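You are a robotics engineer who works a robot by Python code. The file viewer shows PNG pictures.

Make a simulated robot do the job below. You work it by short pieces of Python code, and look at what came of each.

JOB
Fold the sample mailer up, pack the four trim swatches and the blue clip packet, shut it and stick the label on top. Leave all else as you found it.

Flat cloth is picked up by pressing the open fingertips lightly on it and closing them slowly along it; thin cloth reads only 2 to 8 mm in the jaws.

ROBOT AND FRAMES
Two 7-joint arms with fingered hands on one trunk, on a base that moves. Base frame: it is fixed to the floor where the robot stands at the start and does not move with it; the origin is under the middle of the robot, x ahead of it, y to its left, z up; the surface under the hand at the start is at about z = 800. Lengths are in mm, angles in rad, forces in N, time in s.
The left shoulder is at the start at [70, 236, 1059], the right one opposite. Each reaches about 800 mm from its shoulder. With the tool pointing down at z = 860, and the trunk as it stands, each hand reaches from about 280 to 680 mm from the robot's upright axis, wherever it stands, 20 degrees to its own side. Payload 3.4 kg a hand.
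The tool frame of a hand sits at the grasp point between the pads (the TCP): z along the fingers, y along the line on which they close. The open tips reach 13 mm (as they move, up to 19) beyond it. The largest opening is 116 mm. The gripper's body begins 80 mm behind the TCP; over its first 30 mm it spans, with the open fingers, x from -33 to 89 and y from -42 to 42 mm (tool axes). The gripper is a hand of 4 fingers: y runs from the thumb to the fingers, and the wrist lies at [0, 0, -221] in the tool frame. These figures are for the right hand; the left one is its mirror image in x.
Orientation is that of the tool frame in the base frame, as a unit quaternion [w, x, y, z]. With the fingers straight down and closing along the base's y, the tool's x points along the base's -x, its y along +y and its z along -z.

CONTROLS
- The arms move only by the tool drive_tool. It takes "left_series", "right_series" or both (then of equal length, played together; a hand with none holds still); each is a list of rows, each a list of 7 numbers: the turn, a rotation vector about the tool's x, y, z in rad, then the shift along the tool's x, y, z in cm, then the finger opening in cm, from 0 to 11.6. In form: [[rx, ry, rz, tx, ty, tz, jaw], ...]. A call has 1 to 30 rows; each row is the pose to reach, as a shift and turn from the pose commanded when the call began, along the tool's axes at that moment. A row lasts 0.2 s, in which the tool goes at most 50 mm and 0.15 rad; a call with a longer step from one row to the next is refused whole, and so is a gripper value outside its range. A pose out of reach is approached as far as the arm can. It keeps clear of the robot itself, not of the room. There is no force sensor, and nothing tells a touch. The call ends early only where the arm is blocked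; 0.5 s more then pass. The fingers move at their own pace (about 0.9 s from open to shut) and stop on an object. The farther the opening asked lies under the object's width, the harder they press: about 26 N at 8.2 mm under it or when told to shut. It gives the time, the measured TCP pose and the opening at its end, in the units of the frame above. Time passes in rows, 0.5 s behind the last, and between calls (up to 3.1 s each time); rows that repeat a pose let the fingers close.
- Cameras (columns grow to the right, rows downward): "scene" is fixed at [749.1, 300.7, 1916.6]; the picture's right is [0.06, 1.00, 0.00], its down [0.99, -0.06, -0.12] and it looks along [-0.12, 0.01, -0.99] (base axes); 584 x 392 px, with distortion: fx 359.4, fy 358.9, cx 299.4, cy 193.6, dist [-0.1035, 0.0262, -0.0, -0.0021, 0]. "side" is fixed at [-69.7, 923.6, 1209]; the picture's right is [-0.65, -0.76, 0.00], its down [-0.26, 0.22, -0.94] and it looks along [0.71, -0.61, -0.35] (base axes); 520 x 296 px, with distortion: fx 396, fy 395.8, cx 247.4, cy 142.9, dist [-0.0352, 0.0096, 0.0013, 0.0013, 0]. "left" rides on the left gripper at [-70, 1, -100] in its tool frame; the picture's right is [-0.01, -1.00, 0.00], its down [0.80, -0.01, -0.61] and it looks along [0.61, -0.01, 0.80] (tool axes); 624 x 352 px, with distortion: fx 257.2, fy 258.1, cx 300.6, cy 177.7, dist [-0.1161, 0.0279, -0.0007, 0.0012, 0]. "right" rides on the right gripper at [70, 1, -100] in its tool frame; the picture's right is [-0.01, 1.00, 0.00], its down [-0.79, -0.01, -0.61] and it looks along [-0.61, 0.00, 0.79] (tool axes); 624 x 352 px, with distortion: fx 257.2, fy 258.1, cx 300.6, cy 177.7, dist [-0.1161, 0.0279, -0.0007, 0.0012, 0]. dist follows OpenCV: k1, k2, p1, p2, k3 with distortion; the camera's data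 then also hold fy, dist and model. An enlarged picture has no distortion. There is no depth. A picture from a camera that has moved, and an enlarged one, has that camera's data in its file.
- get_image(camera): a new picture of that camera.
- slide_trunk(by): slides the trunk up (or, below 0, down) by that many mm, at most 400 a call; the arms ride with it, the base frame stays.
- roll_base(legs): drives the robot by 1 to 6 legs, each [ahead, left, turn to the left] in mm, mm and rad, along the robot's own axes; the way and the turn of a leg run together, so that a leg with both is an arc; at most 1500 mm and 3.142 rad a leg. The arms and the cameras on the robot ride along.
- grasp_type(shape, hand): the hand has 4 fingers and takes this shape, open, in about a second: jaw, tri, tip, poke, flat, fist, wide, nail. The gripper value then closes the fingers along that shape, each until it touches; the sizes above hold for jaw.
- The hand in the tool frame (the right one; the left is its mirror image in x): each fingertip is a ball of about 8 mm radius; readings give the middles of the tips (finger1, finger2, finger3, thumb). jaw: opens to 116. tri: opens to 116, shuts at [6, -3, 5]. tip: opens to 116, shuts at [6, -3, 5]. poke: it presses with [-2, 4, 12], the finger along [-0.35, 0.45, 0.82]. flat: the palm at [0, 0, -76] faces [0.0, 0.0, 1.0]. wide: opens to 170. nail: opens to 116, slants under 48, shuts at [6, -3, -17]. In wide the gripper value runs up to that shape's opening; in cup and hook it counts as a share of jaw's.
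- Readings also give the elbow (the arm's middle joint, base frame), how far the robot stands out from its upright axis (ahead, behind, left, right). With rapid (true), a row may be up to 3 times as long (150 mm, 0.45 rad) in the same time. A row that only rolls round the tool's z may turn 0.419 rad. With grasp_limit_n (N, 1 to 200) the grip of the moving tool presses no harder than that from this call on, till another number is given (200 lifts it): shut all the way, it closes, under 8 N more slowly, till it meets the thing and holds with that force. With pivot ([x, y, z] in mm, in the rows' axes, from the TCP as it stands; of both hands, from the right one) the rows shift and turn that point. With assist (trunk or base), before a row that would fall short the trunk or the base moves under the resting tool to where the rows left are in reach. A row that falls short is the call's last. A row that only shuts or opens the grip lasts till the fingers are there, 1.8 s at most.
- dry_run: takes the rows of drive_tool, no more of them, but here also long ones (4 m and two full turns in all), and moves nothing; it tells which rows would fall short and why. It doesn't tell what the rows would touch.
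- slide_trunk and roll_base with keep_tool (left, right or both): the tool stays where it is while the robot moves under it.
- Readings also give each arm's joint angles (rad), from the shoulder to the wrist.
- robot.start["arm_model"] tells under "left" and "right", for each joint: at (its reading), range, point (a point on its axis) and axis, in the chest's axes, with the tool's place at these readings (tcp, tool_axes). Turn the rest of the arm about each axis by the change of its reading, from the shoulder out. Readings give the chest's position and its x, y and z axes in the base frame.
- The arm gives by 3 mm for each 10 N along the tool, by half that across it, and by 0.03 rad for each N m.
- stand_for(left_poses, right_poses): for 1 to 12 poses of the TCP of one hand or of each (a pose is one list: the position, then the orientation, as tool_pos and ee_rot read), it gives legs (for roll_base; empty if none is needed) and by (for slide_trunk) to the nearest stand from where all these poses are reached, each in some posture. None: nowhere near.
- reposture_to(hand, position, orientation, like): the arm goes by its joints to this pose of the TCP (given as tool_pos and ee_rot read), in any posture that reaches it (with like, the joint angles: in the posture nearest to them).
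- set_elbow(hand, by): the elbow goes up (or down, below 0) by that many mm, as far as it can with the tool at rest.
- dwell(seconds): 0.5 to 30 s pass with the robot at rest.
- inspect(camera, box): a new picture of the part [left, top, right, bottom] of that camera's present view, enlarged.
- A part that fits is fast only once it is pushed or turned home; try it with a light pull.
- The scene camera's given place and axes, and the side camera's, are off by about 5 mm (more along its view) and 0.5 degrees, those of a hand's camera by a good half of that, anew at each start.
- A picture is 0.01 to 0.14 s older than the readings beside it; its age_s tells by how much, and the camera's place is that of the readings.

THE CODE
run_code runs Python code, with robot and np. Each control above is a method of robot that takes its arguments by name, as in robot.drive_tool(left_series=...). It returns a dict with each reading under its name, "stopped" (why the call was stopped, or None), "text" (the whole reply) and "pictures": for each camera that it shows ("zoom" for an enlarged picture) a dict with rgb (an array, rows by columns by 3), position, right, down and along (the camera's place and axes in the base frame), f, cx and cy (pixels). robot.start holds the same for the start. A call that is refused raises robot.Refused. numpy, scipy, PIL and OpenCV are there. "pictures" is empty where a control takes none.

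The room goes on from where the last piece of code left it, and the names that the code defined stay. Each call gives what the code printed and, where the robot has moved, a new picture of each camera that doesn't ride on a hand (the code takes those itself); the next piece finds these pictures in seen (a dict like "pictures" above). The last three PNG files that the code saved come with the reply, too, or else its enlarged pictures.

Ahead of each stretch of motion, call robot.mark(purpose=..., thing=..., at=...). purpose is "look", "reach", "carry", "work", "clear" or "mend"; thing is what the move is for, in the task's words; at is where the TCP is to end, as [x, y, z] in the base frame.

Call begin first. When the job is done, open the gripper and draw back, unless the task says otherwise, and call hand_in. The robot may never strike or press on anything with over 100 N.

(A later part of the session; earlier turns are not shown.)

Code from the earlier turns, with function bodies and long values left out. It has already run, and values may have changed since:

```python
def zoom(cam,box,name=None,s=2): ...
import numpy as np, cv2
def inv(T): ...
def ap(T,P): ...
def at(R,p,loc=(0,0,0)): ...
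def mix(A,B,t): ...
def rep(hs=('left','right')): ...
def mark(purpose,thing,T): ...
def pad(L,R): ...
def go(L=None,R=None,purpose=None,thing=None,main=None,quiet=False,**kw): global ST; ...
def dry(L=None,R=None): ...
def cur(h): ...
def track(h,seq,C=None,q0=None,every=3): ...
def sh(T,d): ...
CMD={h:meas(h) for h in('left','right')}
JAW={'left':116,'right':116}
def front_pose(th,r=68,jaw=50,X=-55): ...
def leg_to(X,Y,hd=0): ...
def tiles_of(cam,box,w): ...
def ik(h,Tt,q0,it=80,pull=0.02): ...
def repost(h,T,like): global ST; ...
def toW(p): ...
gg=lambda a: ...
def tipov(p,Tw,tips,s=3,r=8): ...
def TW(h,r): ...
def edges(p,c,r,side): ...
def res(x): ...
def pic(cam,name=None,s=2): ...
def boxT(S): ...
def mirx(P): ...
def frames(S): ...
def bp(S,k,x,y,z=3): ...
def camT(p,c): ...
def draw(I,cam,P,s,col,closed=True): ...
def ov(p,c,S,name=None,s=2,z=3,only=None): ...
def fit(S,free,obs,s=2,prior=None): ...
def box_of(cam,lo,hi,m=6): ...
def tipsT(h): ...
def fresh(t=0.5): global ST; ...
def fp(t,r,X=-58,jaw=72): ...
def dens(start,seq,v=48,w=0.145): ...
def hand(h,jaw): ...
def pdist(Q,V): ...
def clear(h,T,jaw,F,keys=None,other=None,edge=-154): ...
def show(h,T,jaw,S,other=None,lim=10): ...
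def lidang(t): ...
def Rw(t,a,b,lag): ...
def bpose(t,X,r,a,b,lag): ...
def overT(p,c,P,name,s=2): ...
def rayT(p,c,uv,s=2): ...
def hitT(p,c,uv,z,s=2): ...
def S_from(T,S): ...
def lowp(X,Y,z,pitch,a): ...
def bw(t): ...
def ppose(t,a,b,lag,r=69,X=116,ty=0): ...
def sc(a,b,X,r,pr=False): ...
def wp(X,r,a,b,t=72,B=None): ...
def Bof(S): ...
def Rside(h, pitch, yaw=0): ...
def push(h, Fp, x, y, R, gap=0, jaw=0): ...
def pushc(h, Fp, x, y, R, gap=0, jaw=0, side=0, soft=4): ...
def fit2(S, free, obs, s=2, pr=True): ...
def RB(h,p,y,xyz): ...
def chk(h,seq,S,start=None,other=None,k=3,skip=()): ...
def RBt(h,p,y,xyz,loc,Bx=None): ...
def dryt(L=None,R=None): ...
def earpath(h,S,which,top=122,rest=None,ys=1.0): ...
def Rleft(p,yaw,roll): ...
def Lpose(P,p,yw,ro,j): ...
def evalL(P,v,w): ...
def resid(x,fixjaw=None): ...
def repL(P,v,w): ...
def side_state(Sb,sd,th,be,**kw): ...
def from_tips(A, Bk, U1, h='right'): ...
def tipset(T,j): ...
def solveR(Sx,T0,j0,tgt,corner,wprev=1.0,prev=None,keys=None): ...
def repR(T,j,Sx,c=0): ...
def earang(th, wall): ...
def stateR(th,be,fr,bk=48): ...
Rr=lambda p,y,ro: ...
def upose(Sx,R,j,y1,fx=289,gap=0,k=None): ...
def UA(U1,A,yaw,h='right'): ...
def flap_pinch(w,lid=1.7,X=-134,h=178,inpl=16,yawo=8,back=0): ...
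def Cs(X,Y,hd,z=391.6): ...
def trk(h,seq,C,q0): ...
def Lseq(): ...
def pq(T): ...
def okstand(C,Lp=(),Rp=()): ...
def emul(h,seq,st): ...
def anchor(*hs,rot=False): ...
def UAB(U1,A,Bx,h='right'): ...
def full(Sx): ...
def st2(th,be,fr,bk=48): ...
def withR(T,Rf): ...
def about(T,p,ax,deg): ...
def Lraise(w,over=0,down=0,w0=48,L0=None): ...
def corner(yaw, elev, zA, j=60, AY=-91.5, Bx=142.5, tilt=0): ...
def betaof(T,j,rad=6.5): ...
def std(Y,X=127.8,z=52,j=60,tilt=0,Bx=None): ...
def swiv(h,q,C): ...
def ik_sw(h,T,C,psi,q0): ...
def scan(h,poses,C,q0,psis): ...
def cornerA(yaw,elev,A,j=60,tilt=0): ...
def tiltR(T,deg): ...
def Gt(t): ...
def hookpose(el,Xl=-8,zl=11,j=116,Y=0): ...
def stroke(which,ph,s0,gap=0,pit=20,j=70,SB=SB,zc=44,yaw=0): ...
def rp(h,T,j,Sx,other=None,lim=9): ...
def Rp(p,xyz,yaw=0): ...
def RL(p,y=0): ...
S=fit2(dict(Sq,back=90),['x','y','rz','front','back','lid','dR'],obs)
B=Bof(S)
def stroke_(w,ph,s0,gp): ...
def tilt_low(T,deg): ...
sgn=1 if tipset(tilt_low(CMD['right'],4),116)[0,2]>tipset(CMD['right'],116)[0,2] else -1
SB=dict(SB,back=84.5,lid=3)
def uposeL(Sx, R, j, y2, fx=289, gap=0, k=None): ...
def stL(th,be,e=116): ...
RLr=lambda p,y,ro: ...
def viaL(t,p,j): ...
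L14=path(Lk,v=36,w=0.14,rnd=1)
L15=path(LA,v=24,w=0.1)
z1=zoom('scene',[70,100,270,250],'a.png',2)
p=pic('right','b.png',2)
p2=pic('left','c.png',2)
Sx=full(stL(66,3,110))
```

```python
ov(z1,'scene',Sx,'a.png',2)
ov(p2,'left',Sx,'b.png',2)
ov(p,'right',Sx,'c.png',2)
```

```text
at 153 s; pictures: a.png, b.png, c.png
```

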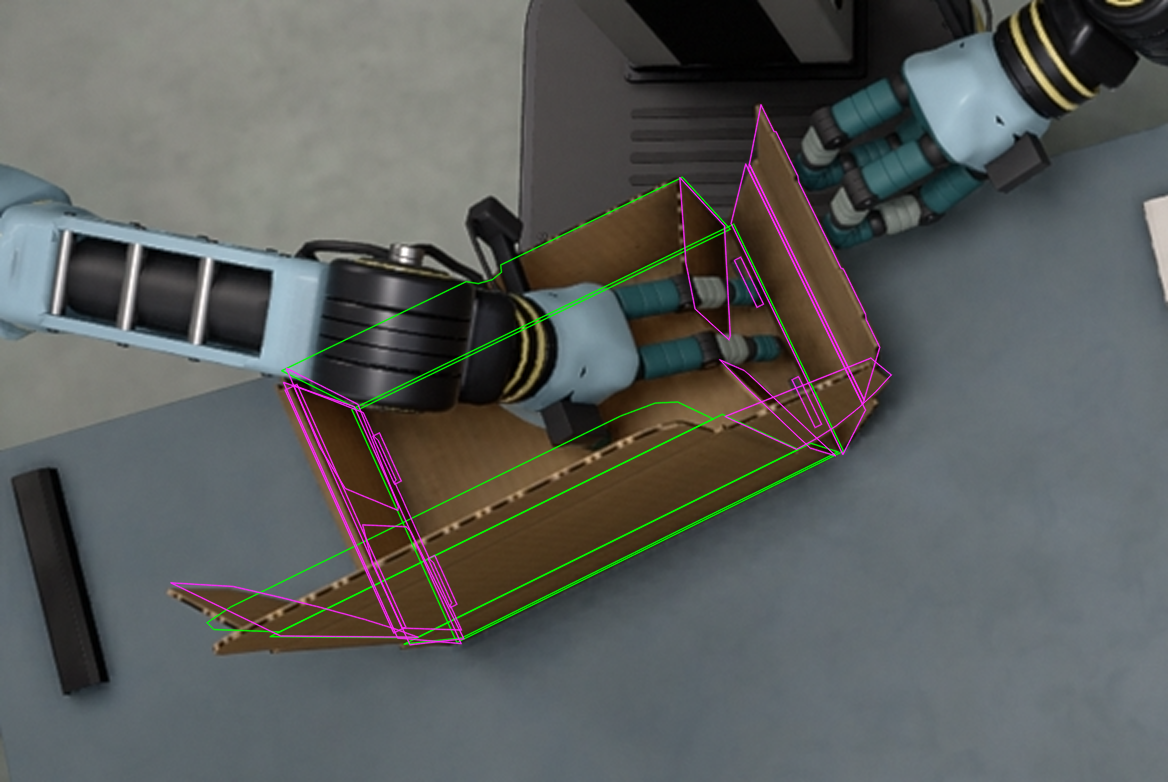

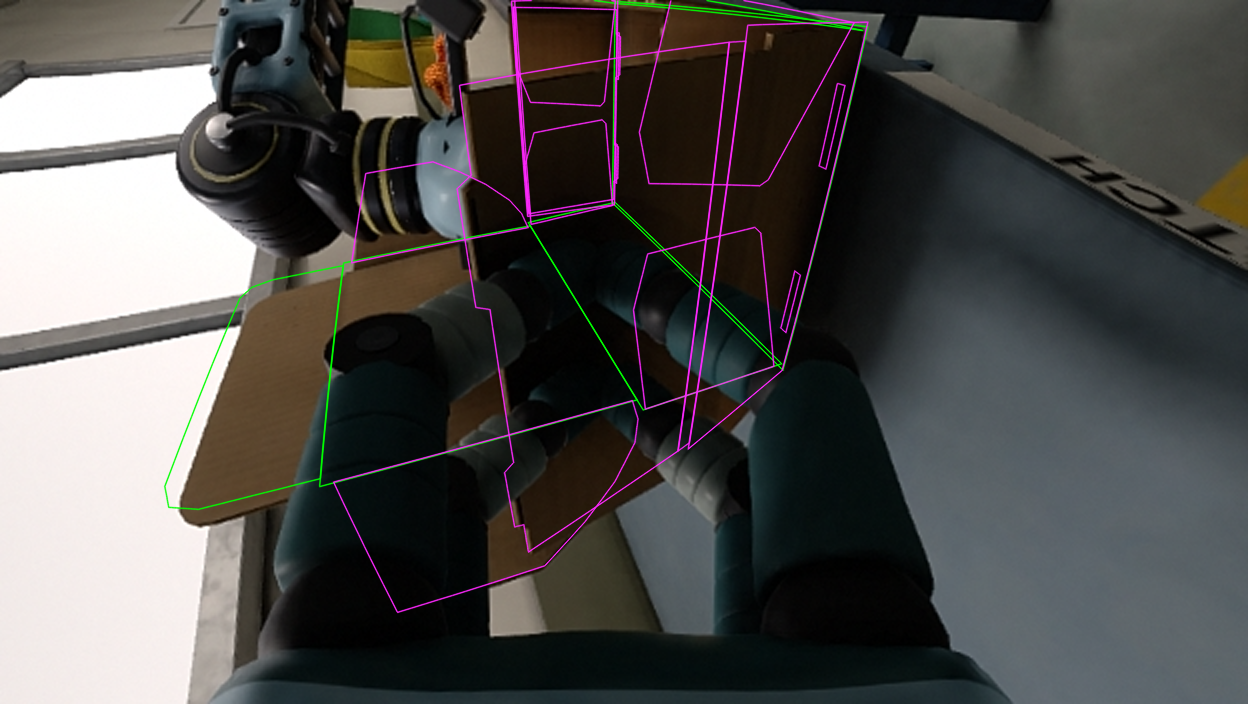

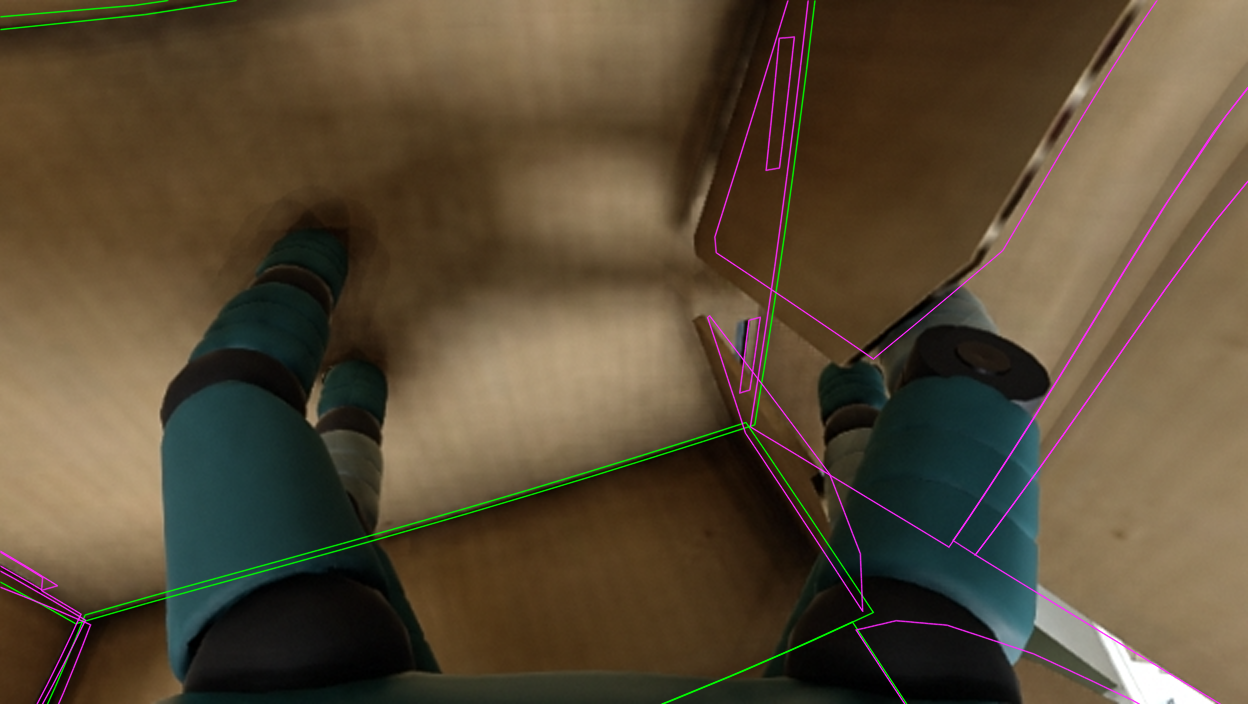

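```python
S.update(back=84.5,lid=1.5,x=S['x']+2.0,y=S['y']+0.4); SB['lid']=1.5
B=Bof(S); Bi=inv(B)
print(CMD['right'][:3,3].round(1),(Bi@CMD['right']).round(2),JAW,sgn)
print((Bi@CMD['left']).round(2))
# left keys
KL={}
for nm,(th,be,p_,fx) in dict(a=(56,3,15,283),b=(72,3,15,283),c=(89,6,17,283),d=(90,35,27,278),e=(90,65,45,275),f=(90,95,67,280),g=(90,121,90,285)).items():
    Sx=stL(th,be,min(90,th+15))
    T,j=uposeL(Sx,Rside('left',p_),60,0,fx=fx)
    KL[nm]=(T,j)
    print(nm,'upper',ap(T,[19,38,5]).round(0),'lower',ap(T,[19,-38,5]).round(0),end=' ');rp('left',T,j,Sx)
print(std(-10,55,5,Bx=np.eye(4)).round(2))
for X in (45,55,65):
    rp('right',std(-10,X,6,Bx=np.eye(4)),50,stL(90,90,90),lim=25)
```

```text
[-43.2 -79.1  31.5] [[ -0.07  -0.94  -0.32 -62.93]
 [ -1.     0.07   0.02  -5.69]
 [  0.     0.33  -0.95  31.46]
 [  0.     0.     0.     1.  ]] {'left': np.float64(0.0), 'right': 116} -1
[[  -0.      0.34    0.94 -204.03]
 [   1.     -0.     -0.    -19.02]
 [   0.      0.94   -0.34  134.84]
 [   0.      0.      0.      1.  ]]
a upper [-221.    0.  124.] lower [-241.    0.   51.] [-236.  -19.   89.] {'iL': (0, 'c+0')}
b upper [-184.    0.  144.] lower [-203.    0.   71.] [-198.  -19.  109.] {'iL': (0, 'c+0')}
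c upper [-136.    0.  154.] lower [-158.    0.   81.] [-152.  -19.  119.] {'iL': (-1, 'c+0')}
d upper [-102.    0.  142.] lower [-137.    0.   74.] [-124.  -19.  110.] {'efL': (0, 'c-0'), 'ebL': (5, 'b-0'), 'oL': (-4, 'c-0'), 'sL': (2, 'c-0'), 'iL': (0, 'c+0')}
e upper [-80.   0. 118.] lower [-134.    0.   64.] [-110.  -19.   95.] {'efL': (-3, 'c-0'), 'ebL': (2, 'b-0'), 'oL': (-7, 'c-0'), 'sL': (8, 'c-1'), 'iL': (0, 'c+0')}
f upper [-65.   0.  88.] lower [-135.    0.   58.] [-102.  -19.   78.] {'efL': (-2, 'c-0'), 'ebL': (3, 'b-0'), 'oL': (-6, 'c-0'), 'sL': (8, 'c-2'), 'iL': (0, 'c+0')}
g upper [-65.   0.  59.] lower [-141.    0.   59.] [-103.  -19.   64.] {'efL': (4, 'c-0'), 'ebL': (7, 'b-0'), 'oL': (0, 'c-0'), 'sL': (5, 'c-2'), 'iL': (0, 'c+0')}
[[  0.  -1.  -0.  55.]
 [ -1.   0.   0. -10.]
 [  0.   0.  -1.  10.]
 [  0.   0.   0.   1.]]
[ 45. -10.  11.] {'base': (-5, 'c-0'), 'front': (8, 'cam'), 'efR': (21, 'c-5'), 'ebR': (21, 'b-5'), 'iR': (17, 'c-5'), 'table': (-2, 'c-0')}
[ 55. -10.  11.] {'base': (-5, 'c-0'), 'front': (8, 'cam'), 'efR': (11, 'c-5'), 'ebR': (11, 'b-5'), 'oR': (15, 'c-5'), 'sR': (21, 'c-p'), 'iR': (7, 'c-5'), 'table': (-2, 'c-0')}
[ 65. -10.  11.] {'base': (-5, 'c-0'), 'front': (8, 'cam'), 'efR': (1, 'c-5'), 'ebR': (1, 'b-5'), 'oR': (5, 'c-5'), 'sR': (14, 'c-p'), 'iR': (-3, 'c-5'), 'table': (-2, 'c-0')}
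at 153 s; pictures: none, as the robot has not moved
```

```python
T0=CMD['right']
T1=tilt_low(T0,sgn*20)
print(ap(Bi@T1,[[19,66,5],[19,-66,5]]).round(0))
T2=sh(about(T1,ap(T1,[0,0,5]),B[:3,1],0),B[:3,:3]@[8,0,18])
Tp=std(-10,50,4.5)
Tq=B@at(Rside('right',84),[42,-10,26],[0,0,5])
R16=dens(cur('right'),[(tilt_low(T0,sgn*7),116),(tilt_low(T0,sgn*14),116),(T1,116),(T2,116)])
R16+=dens(R16[-1],[(Tq,44)])
R16+=[(mix(Tq,Tp,0.7),46),(Tp,50)]
for T,j in R16: print(ap(Bi@T,[[0,j/2+8,5],[0,-j/2-8,5]]).round(0).tolist(),round(j))
chk('right',R16,full(stL(58,3,70)))
def lowL(p,X,z,Y=-19,j=60): return (B@at(Rside('left',p),[X,Y,z],[0,-j/2-8,5]),j)
La=(B@KL['a'][0],60)
L16=[(mix(CMD['left'],La[0],t),60*t) for t in (0.3,0.65,1.0)]
chk('left',L16,full(stL(66,3,70)))
print(dryt(L=L16,R=R16))
```

```text
[[-107.  -22.   88.]
 [  -5.  -29.    5.]]
[[-121.0, -1.0, 63.0], [-3.0, -10.0, 5.0]] 116
[[-113.0, -2.0, 77.0], [-3.0, -10.0, 5.0]] 116
[[-106.0, -3.0, 88.0], [-3.0, -10.0, 5.0]] 116
[[-98.0, -3.0, 106.0], [5.0, -10.0, 23.0]] 116
[[-78.0, -4.0, 89.0], [21.0, -10.0, 26.0]] 102
[[-58.0, -6.0, 72.0], [35.0, -10.0, 27.0]] 87
[[-35.0, -7.0, 56.0], [48.0, -10.0, 27.0]] 73
[[-12.0, -9.0, 42.0], [61.0, -10.0, 26.0]] 58
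[[12.0, -10.0, 29.0], [72.0, -10.0, 23.0]] 44
[[17.0, -10.0, 12.0], [79.0, -10.0, 10.0]] 46
[[17.0, -10.0, 5.0], [83.0, -10.0, 4.0]] 50
right {'base': (-6.5, 'c-0', 10), 'table': (-3.5, 'c-0', 10), 'front': (6.2, 'cam', 10), 'iR': (12.5, 'c-5', 10), 'efL': (14.5, 'c+0', 0)}
left {'iL': (-0.3, 'c+0', 0)}
every row is in reach
at 153 s; pictures: scene, side
```

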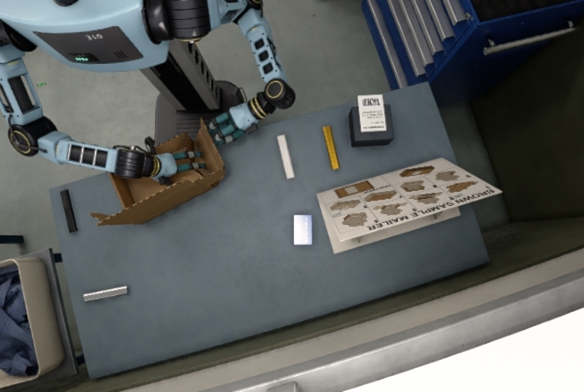

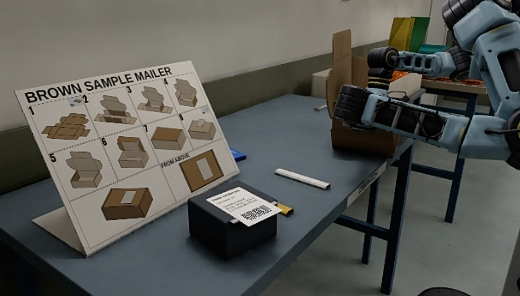

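```python
go(L=L16,R=R16,purpose='work',thing='left side wall and floor of the mailer',main='right')
z1=zoom('scene',[70,100,270,250],'a.png',2)
p=pic('right','b.png',2)
p2=pic('left','c.png',2)
Sx=full(stL(56,3,75))
ov(z1,'scene',Sx,'a.png',2);ov(p,'right',Sx,'b.png',2);ov(p2,'left',Sx,'c.png',2)
print(ap(inv(B),tipsT('left')).round(0)); print(ap(inv(B),tipsT('right')).round(0))
```

```text
t 157.1 rows 11
left at [-210.1 -123.7   86.4] off [ 0.2  0.5 -2.6] 0.009 gap 60.0 q [-0.75  0.25  0.67  2.04  1.91 -1.56 -1.63] tips [[-19, 38, 4], [19, 39, 4], [18, -38, 6], [-18, -38, 5]]
right at [ 68.  -61.6  14. ] off [-0.6  0.7  4.5] 0.008 gap 51.7 q [ 0.96  0.23 -1.38  1.61 -2.17  1.62  2.43] tips [[19, 33, 5], [-19, 32, 5], [-19, -32, 5], [19, -35, 5]]
[[-222.  -38.  122.]
 [-221.    1.  123.]
 [-239.    0.   49.]
 [-241.  -36.   48.]]
[[ 16. -28.   9.]
 [ 17.  10.   9.]
 [ 81.  10.   9.]
 [ 85. -28.   9.]]
at 157 s; pictures: scene, side, a.png, b.png, c.png
```

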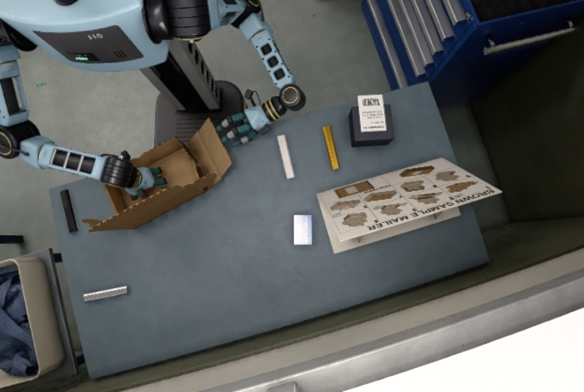

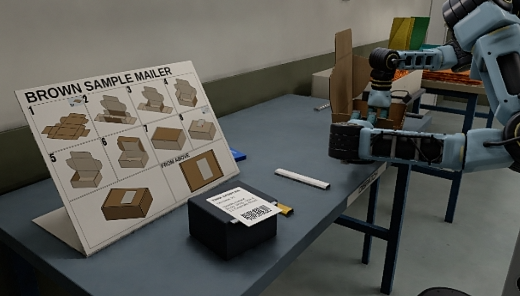

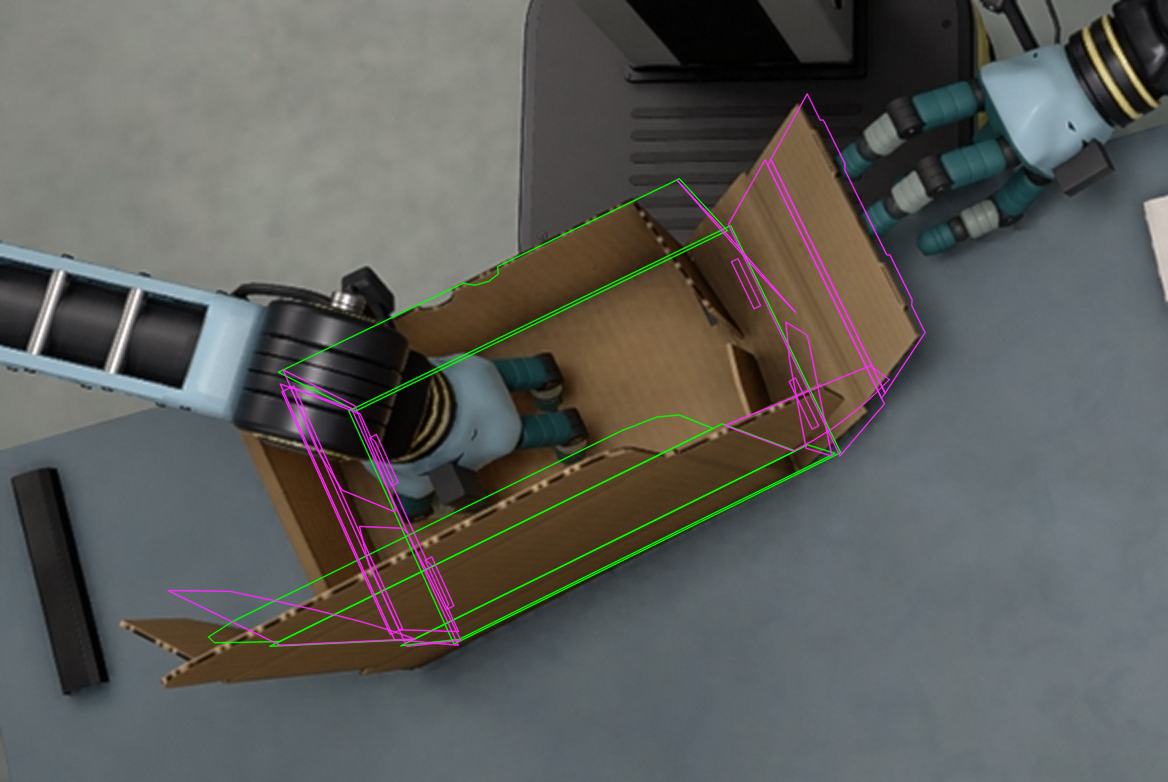

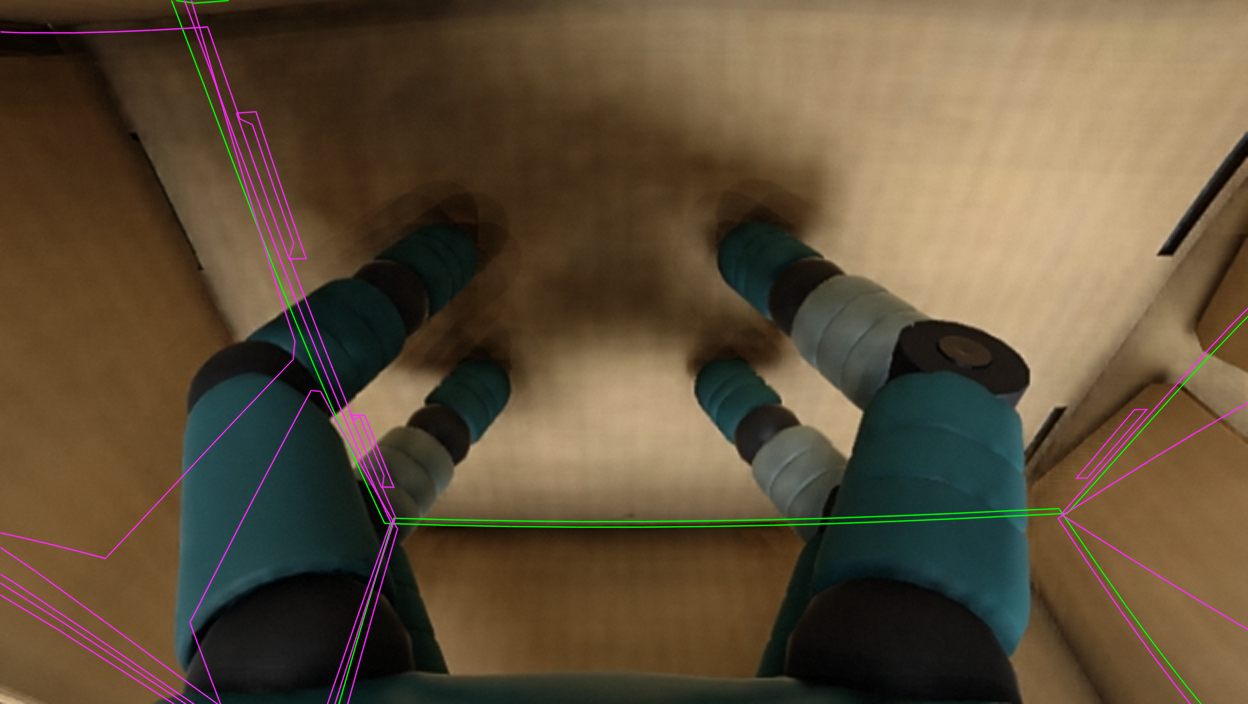

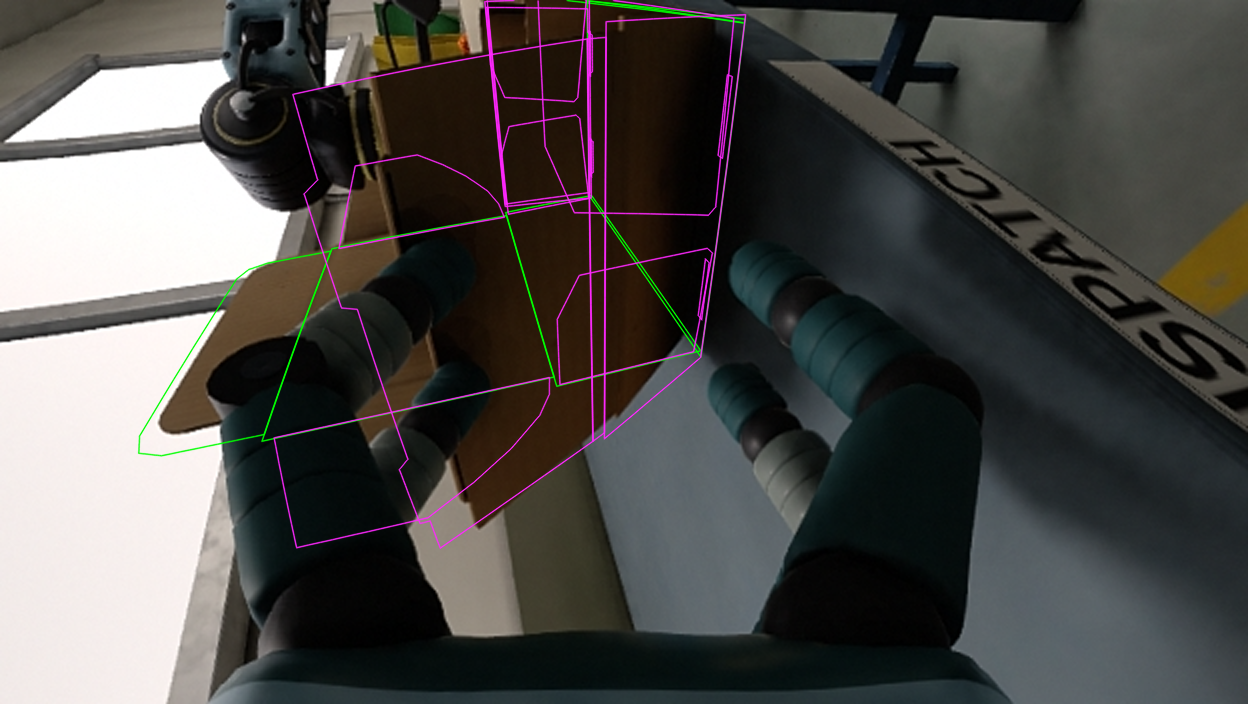

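```python
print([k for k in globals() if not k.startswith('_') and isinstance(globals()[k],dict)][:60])
F=frames(SB); print(F.keys())
for k in ('PAN','panels','POLY','P_'):
    if k in globals(): print(k, globals()[k] if not callable(globals()[k]) else 'fn')
S1=dict(S); d=B[:3,0]*26; S1['x']+=d[0]; S1['y']+=d[1]
Sx=dict(stL(47,2,84),x=S1['x'],y=S1['y'],rz=S1['rz'])
ov(z1,'scene',Sx,'a.png',2);ov(p,'right',Sx,'b.png',2);ov(p2,'left',Sx,'c.png',2)
```

```text
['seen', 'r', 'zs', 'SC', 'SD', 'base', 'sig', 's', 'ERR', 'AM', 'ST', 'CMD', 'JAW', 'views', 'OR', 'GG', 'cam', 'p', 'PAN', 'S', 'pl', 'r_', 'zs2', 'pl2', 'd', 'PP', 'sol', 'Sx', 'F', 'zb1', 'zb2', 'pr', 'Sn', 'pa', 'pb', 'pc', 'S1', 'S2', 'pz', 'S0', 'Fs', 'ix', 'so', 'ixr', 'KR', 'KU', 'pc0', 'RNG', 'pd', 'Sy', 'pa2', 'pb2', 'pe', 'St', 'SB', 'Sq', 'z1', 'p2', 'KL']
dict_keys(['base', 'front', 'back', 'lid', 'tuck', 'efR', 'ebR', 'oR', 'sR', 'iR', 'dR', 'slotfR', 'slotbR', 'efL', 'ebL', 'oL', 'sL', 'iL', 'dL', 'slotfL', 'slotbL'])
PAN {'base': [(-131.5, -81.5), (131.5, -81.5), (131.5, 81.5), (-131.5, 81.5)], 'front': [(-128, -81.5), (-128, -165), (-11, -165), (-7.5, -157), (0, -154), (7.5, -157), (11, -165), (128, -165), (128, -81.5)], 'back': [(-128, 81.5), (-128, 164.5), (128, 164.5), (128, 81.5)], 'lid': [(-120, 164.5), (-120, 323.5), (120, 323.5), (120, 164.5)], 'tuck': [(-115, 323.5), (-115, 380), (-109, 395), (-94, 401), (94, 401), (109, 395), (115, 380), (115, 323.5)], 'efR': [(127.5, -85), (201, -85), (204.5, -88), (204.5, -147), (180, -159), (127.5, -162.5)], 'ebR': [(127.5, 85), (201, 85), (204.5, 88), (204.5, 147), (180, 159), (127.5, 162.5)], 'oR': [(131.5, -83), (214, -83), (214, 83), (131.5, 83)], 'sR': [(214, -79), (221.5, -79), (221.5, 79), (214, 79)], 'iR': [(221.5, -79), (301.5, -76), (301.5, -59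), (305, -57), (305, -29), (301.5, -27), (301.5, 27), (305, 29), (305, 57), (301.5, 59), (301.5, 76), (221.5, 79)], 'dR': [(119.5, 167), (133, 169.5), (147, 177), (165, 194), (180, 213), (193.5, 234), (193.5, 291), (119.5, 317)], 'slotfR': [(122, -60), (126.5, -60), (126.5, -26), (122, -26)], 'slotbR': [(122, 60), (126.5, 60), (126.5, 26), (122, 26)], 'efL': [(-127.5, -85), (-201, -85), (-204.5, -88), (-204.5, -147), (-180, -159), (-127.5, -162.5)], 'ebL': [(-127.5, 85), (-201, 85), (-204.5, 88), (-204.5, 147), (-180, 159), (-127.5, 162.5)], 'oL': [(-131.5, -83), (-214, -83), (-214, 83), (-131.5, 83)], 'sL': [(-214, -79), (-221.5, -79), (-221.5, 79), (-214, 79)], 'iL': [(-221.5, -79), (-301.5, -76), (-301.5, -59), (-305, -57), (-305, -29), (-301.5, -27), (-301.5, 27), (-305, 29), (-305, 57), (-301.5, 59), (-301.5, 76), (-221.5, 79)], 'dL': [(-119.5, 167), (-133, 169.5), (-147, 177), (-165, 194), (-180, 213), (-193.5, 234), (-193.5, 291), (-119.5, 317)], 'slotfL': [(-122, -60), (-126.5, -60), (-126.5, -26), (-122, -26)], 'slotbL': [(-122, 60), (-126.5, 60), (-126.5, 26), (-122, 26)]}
at 157 s; pictures: a.png, b.png, c.png
```

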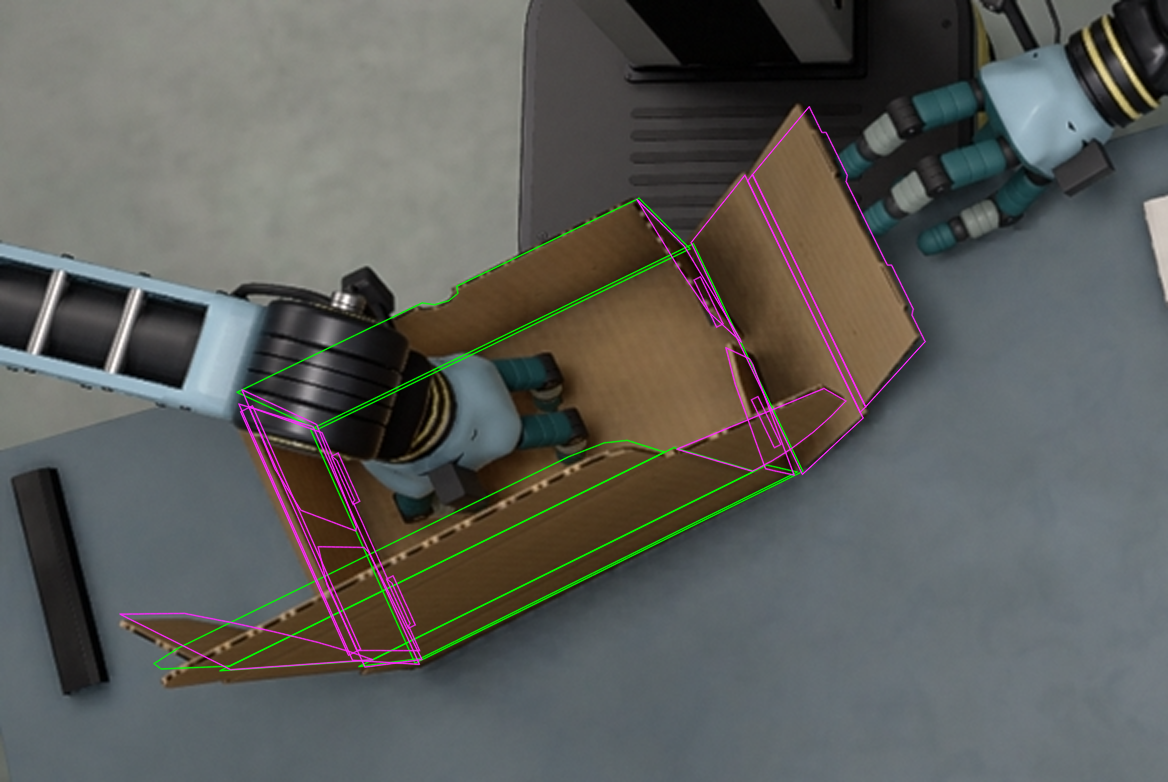

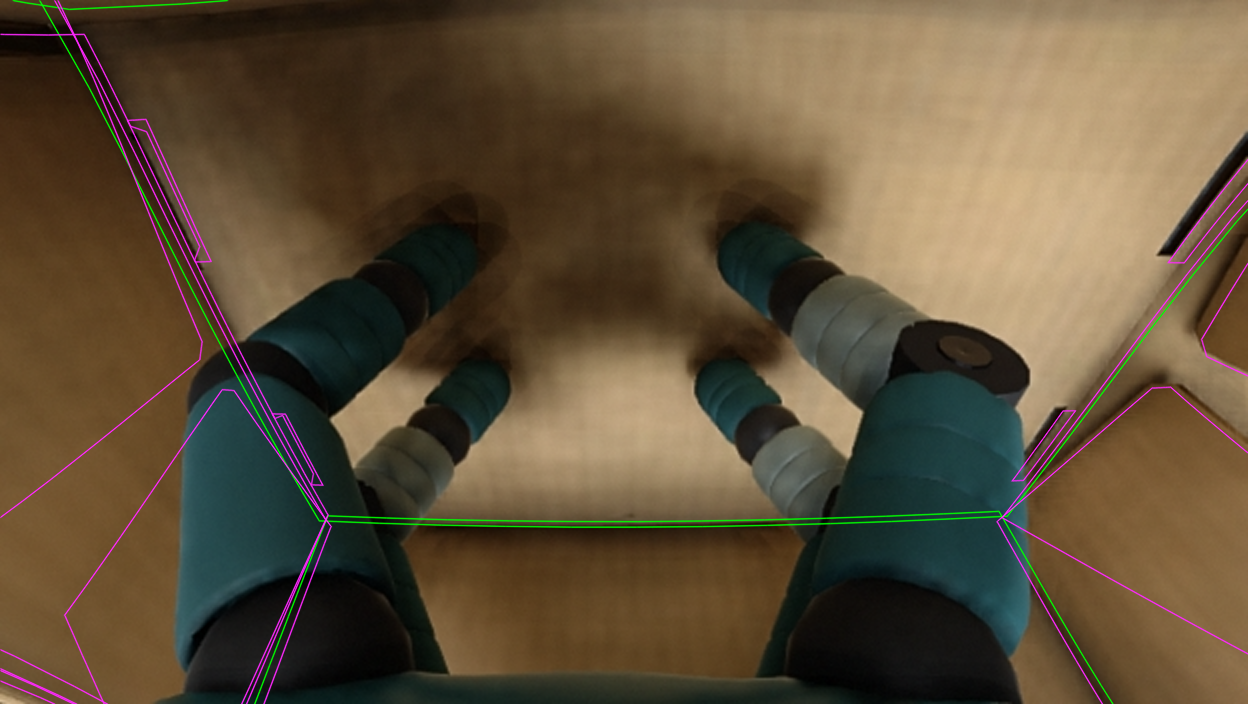

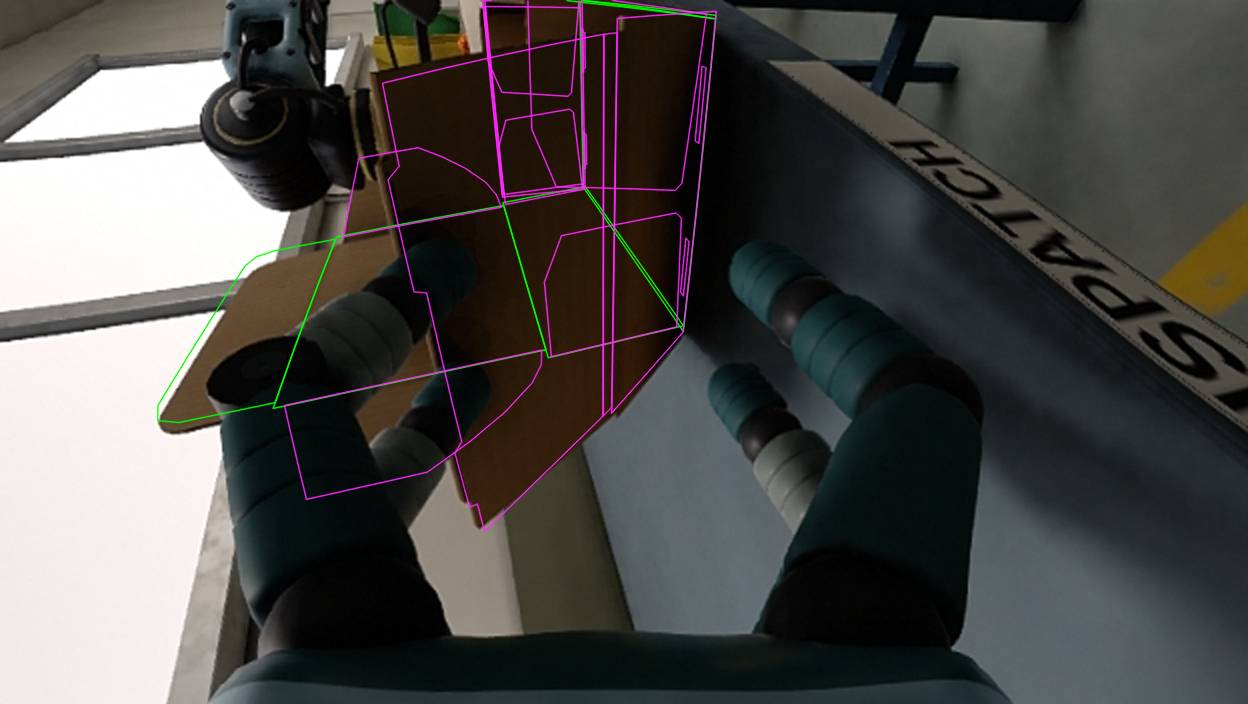

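```python
obs=[(p,'right','base',-122,-26,3,(1158,253)),(p,'right','base',-122,60,3,(1056,408)),(p,'right','base',122,-60,3,(135,133)),(p,'right','base',122,-26,3,(203,268)),
(z1,'scene','front',-128,-165,1.5,(635,202)),(z1,'scene','iL',-301.5,-76,1.5,(800,104)),(z1,'scene','iL',-301.5,76,1.5,(921,338)),(p2,'left','iL',-301.5,-76,1.5,(373,73))]
r=fit2(Sx,['x','y','rz','oL'],obs); print(r)
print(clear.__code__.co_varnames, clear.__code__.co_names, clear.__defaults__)
import dis
print([ (i.opname,i.argval) for i in dis.get_instructions(clear)][-70:])
```

```text
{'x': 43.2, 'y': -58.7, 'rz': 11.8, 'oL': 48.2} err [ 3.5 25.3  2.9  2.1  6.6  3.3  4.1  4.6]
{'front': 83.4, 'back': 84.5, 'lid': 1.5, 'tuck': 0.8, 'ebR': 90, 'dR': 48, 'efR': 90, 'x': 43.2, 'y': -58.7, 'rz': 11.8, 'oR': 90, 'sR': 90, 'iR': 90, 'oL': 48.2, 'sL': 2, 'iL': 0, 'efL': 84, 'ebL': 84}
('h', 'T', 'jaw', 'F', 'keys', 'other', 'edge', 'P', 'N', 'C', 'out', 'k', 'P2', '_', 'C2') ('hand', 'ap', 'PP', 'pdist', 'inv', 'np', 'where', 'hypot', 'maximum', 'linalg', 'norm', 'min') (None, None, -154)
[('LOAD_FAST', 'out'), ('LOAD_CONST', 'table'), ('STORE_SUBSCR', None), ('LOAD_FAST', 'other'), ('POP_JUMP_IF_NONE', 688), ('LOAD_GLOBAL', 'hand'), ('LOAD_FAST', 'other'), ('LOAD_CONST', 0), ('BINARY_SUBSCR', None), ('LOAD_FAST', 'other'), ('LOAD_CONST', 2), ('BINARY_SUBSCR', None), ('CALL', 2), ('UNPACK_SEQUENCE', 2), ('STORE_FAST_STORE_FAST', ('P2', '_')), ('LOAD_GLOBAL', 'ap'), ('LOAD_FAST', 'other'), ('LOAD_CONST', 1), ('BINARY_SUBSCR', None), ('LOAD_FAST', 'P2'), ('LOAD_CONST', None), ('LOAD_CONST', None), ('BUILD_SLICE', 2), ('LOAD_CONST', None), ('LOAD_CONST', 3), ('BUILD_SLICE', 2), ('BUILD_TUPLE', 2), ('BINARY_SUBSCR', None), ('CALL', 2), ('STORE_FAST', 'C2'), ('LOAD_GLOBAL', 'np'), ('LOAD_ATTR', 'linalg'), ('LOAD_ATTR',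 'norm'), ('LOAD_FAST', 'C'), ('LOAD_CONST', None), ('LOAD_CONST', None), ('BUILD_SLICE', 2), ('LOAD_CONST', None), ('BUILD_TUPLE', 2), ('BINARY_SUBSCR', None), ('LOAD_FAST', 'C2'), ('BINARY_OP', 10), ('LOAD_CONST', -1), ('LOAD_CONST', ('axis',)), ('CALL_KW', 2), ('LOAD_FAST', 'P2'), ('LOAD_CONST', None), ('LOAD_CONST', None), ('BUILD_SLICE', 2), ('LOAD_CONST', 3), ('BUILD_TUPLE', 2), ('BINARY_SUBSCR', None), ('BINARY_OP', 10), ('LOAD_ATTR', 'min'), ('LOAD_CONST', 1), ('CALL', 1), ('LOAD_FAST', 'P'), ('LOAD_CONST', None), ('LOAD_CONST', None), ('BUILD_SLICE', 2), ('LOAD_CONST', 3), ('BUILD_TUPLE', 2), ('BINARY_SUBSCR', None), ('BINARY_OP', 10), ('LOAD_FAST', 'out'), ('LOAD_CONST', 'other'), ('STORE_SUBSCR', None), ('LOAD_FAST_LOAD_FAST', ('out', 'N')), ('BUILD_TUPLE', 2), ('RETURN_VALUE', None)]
at 157 s; pictures: none, as the robot has not moved
```

```python
obs[1]=(p,'right','base',-122,26,3,(1056,408))
r=fit2(Sx,['x','y','rz','oL'],obs)
S.update(x=r['x'],y=r['y'],rz=r['rz']);B=Bof(S);Bi=inv(B)
print(ap(Bi,tipsT('left')).round(0)); print(ap(Bi,tipsT('right')).round(0))
Tr=CMD['right']
Trt=about(Tr,ap(Tr,[0,-33,5])+[0,0,4],B[:3,1],16)
print(ap(Bi@Trt,[[0,33,5],[0,-33,5]]).round(0))
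rp('right',Bi@Trt,50,stL(90,90,90),lim=25)
def lowL(p,X,z,Y=-19,j=60): return (B@at(Rside('left',p),[X,Y,z],[0,-j/2-8,5]),j)
def upL(th,be,p_,fx):
    T,j=uposeL(stL(th,be),Rside('left',p_),60,0,fx=fx);return (B@T,j)
keys=[(upL(58,3,15,283),58,3),(upL(73,3,15,281),73,3),(upL(88,6,16,279),88,6),(lowL(27,-143,66),90,32),(lowL(46,-142.5,61),90,60),(lowL(70,-142.5,57),90,100),(lowL(90,-142,57),90,121)]
for (T,j),th,be in keys:
    Tb=Bi@T;print(th,be,ap(Tb,[[19,38,5],[19,-38,5]]).round(0).tolist(),end=' ')
    rp('left',Tb,j,stL(th,be,90),other=('right',Bi@Trt,50),lim=25)
L17=dens(cur('left'),[k[0] for k in keys],v=26)
R17=[(mix(Tr,Trt,t),50) for t in (0.33,0.67,1)]
print(len(L17),dryt(L=L17,R=R17))
```

```text
{'x': 45.2, 'y': -55.6, 'rz': 11.4, 'oL': 47.8} err [1.9 0.6 0.7 0.8 3.1 1.  1.1 1.4]
[[-251.  -36.  122.]
 [-249.    3.  123.]
 [-268.    2.   49.]
 [-269.  -34.   48.]]
[[-12. -29.   9.]
 [-11.   9.   9.]
 [ 53.   9.   9.]
 [ 56. -30.   9.]]
[[-10. -11.  23.]
 [ 53. -12.   5.]]
[ 23. -11.  19.] {'base': (-6, 'b-0'), 'front': (11, 'cam'), 'iL': (18, 'c+5'), 'table': (-3, 'b-0')}
58 3 [[-217.0, -0.0, 127.0], [-236.0, -0.0, 54.0]] [-231.  -19.   92.] {'iL': (0, 'c+0')}
73 3 [[-181.0, -0.0, 143.0], [-200.0, -0.0, 70.0]] [-195.  -19.  108.] {'iL': (0, 'c+0')}
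88 6 [[-139.0, -0.0, 149.0], [-160.0, -0.0, 76.0]] [-154.  -19.  114.] {'efL': (23, 'c-0'), 'ebL': (25, 'b-0'), 'oL': (16, 'c-0'), 'sL': (17, 'c-0'), 'iL': (0, 'c+0')}
90 32 [[-108.0, -0.0, 134.0], [-143.0, -0.0, 66.0]] [-130.  -19.  102.] {'efL': (6, 'c-0'), 'ebL': (9, 'b-0'), 'oL': (2, 'c-0'), 'sL': (12, 'c-0'), 'iL': (-3, 'c+0')}
90 60 [[-88.0, 0.0, 114.0], [-143.0, 0.0, 61.0]] [-119.  -19.   91.] {'efL': (6, 'c-0'), 'ebL': (8, 'b-0'), 'oL': (2, 'c-0'), 'sL': (16, 'c-0'), 'iL': (-6, 'c+0')}
90 100 [[-71.0, 0.0, 83.0], [-143.0, 0.0, 57.0]] [-109.  -19.   75.] {'efL': (6, 'c-0'), 'ebL': (8, 'b-0'), 'oL': (2, 'c-0'), 'sL': (14, 'c-2'), 'iL': (-1, 'c+0')}
90 121 [[-66.0, 0.0, 57.0], [-142.0, 0.0, 57.0]] [-104.  -19.   62.] {'efL': (5, 'c-0'), 'ebL': (8, 'b-0'), 'oL': (1, 'c-0'), 'sL': (7, 'c-2'), 'iL': (-3, 'c+0')}
17 every row is in reach
at 157 s; pictures: scene, side
```

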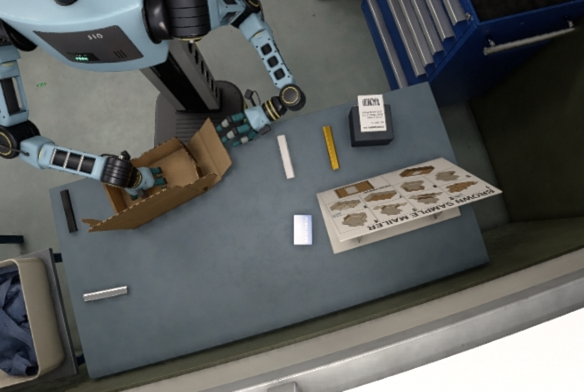

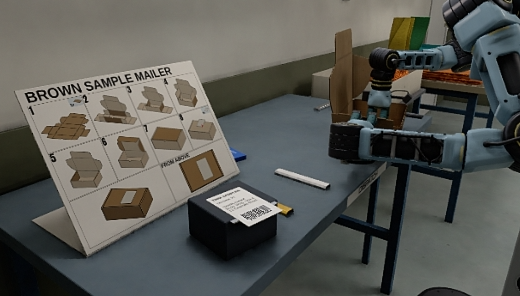

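```python
L17=dens(cur('left'),[upL(49,3,15,287)]+[k[0] for k in keys],v=26)
go(L=L17,R=R17,purpose='work',thing='left side wall of the mailer',main='left')
z1=zoom('scene',[70,100,270,250],'a.png',2)
p=pic('right','b.png',2)
p2=pic('left','c.png',2)
Sx=full(stL(90,121,90))
ov(z1,'scene',Sx,'a.png',2);ov(p,'right',Sx,'b.png',2);ov(p2,'left',Sx,'c.png',2)
print(ap(inv(B),tipsT('left')).round(0)); print(ap(inv(B),tipsT('right')).round(0))
```

```text
t 161.2 rows 17
left at [-53.7 -94.9  61.4] off [-0.7 -0.1 -0.6] 0.012 gap 60.4 q [ 0.37  0.56 -0.76  2.25  0.73 -2.01 -0.06] tips [[-19, 39, 5], [19, 38, 5], [18, -38, 6], [-18, -38, 5]]
right at [ 70.1 -61.5  23.6] off [0.  0.5 5. ] 0.018 gap 50.9 q [ 0.88  0.36 -1.25  1.66 -2.01  1.48  2.29] tips [[19, 33, 5], [-20, 32, 3], [-19, -33, 5], [20, -33, 5]]
[[ -66.  -38.   56.]
 [ -67.   -0.   57.]
 [-142.   -0.   56.]
 [-143.  -36.   57.]]
[[-10. -30.  28.]
 [ -8.  10.  29.]
 [ 54.   8.  10.]
 [ 54. -31.  10.]]
at 161 s; pictures: scene, side, a.png, b.png, c.png
```

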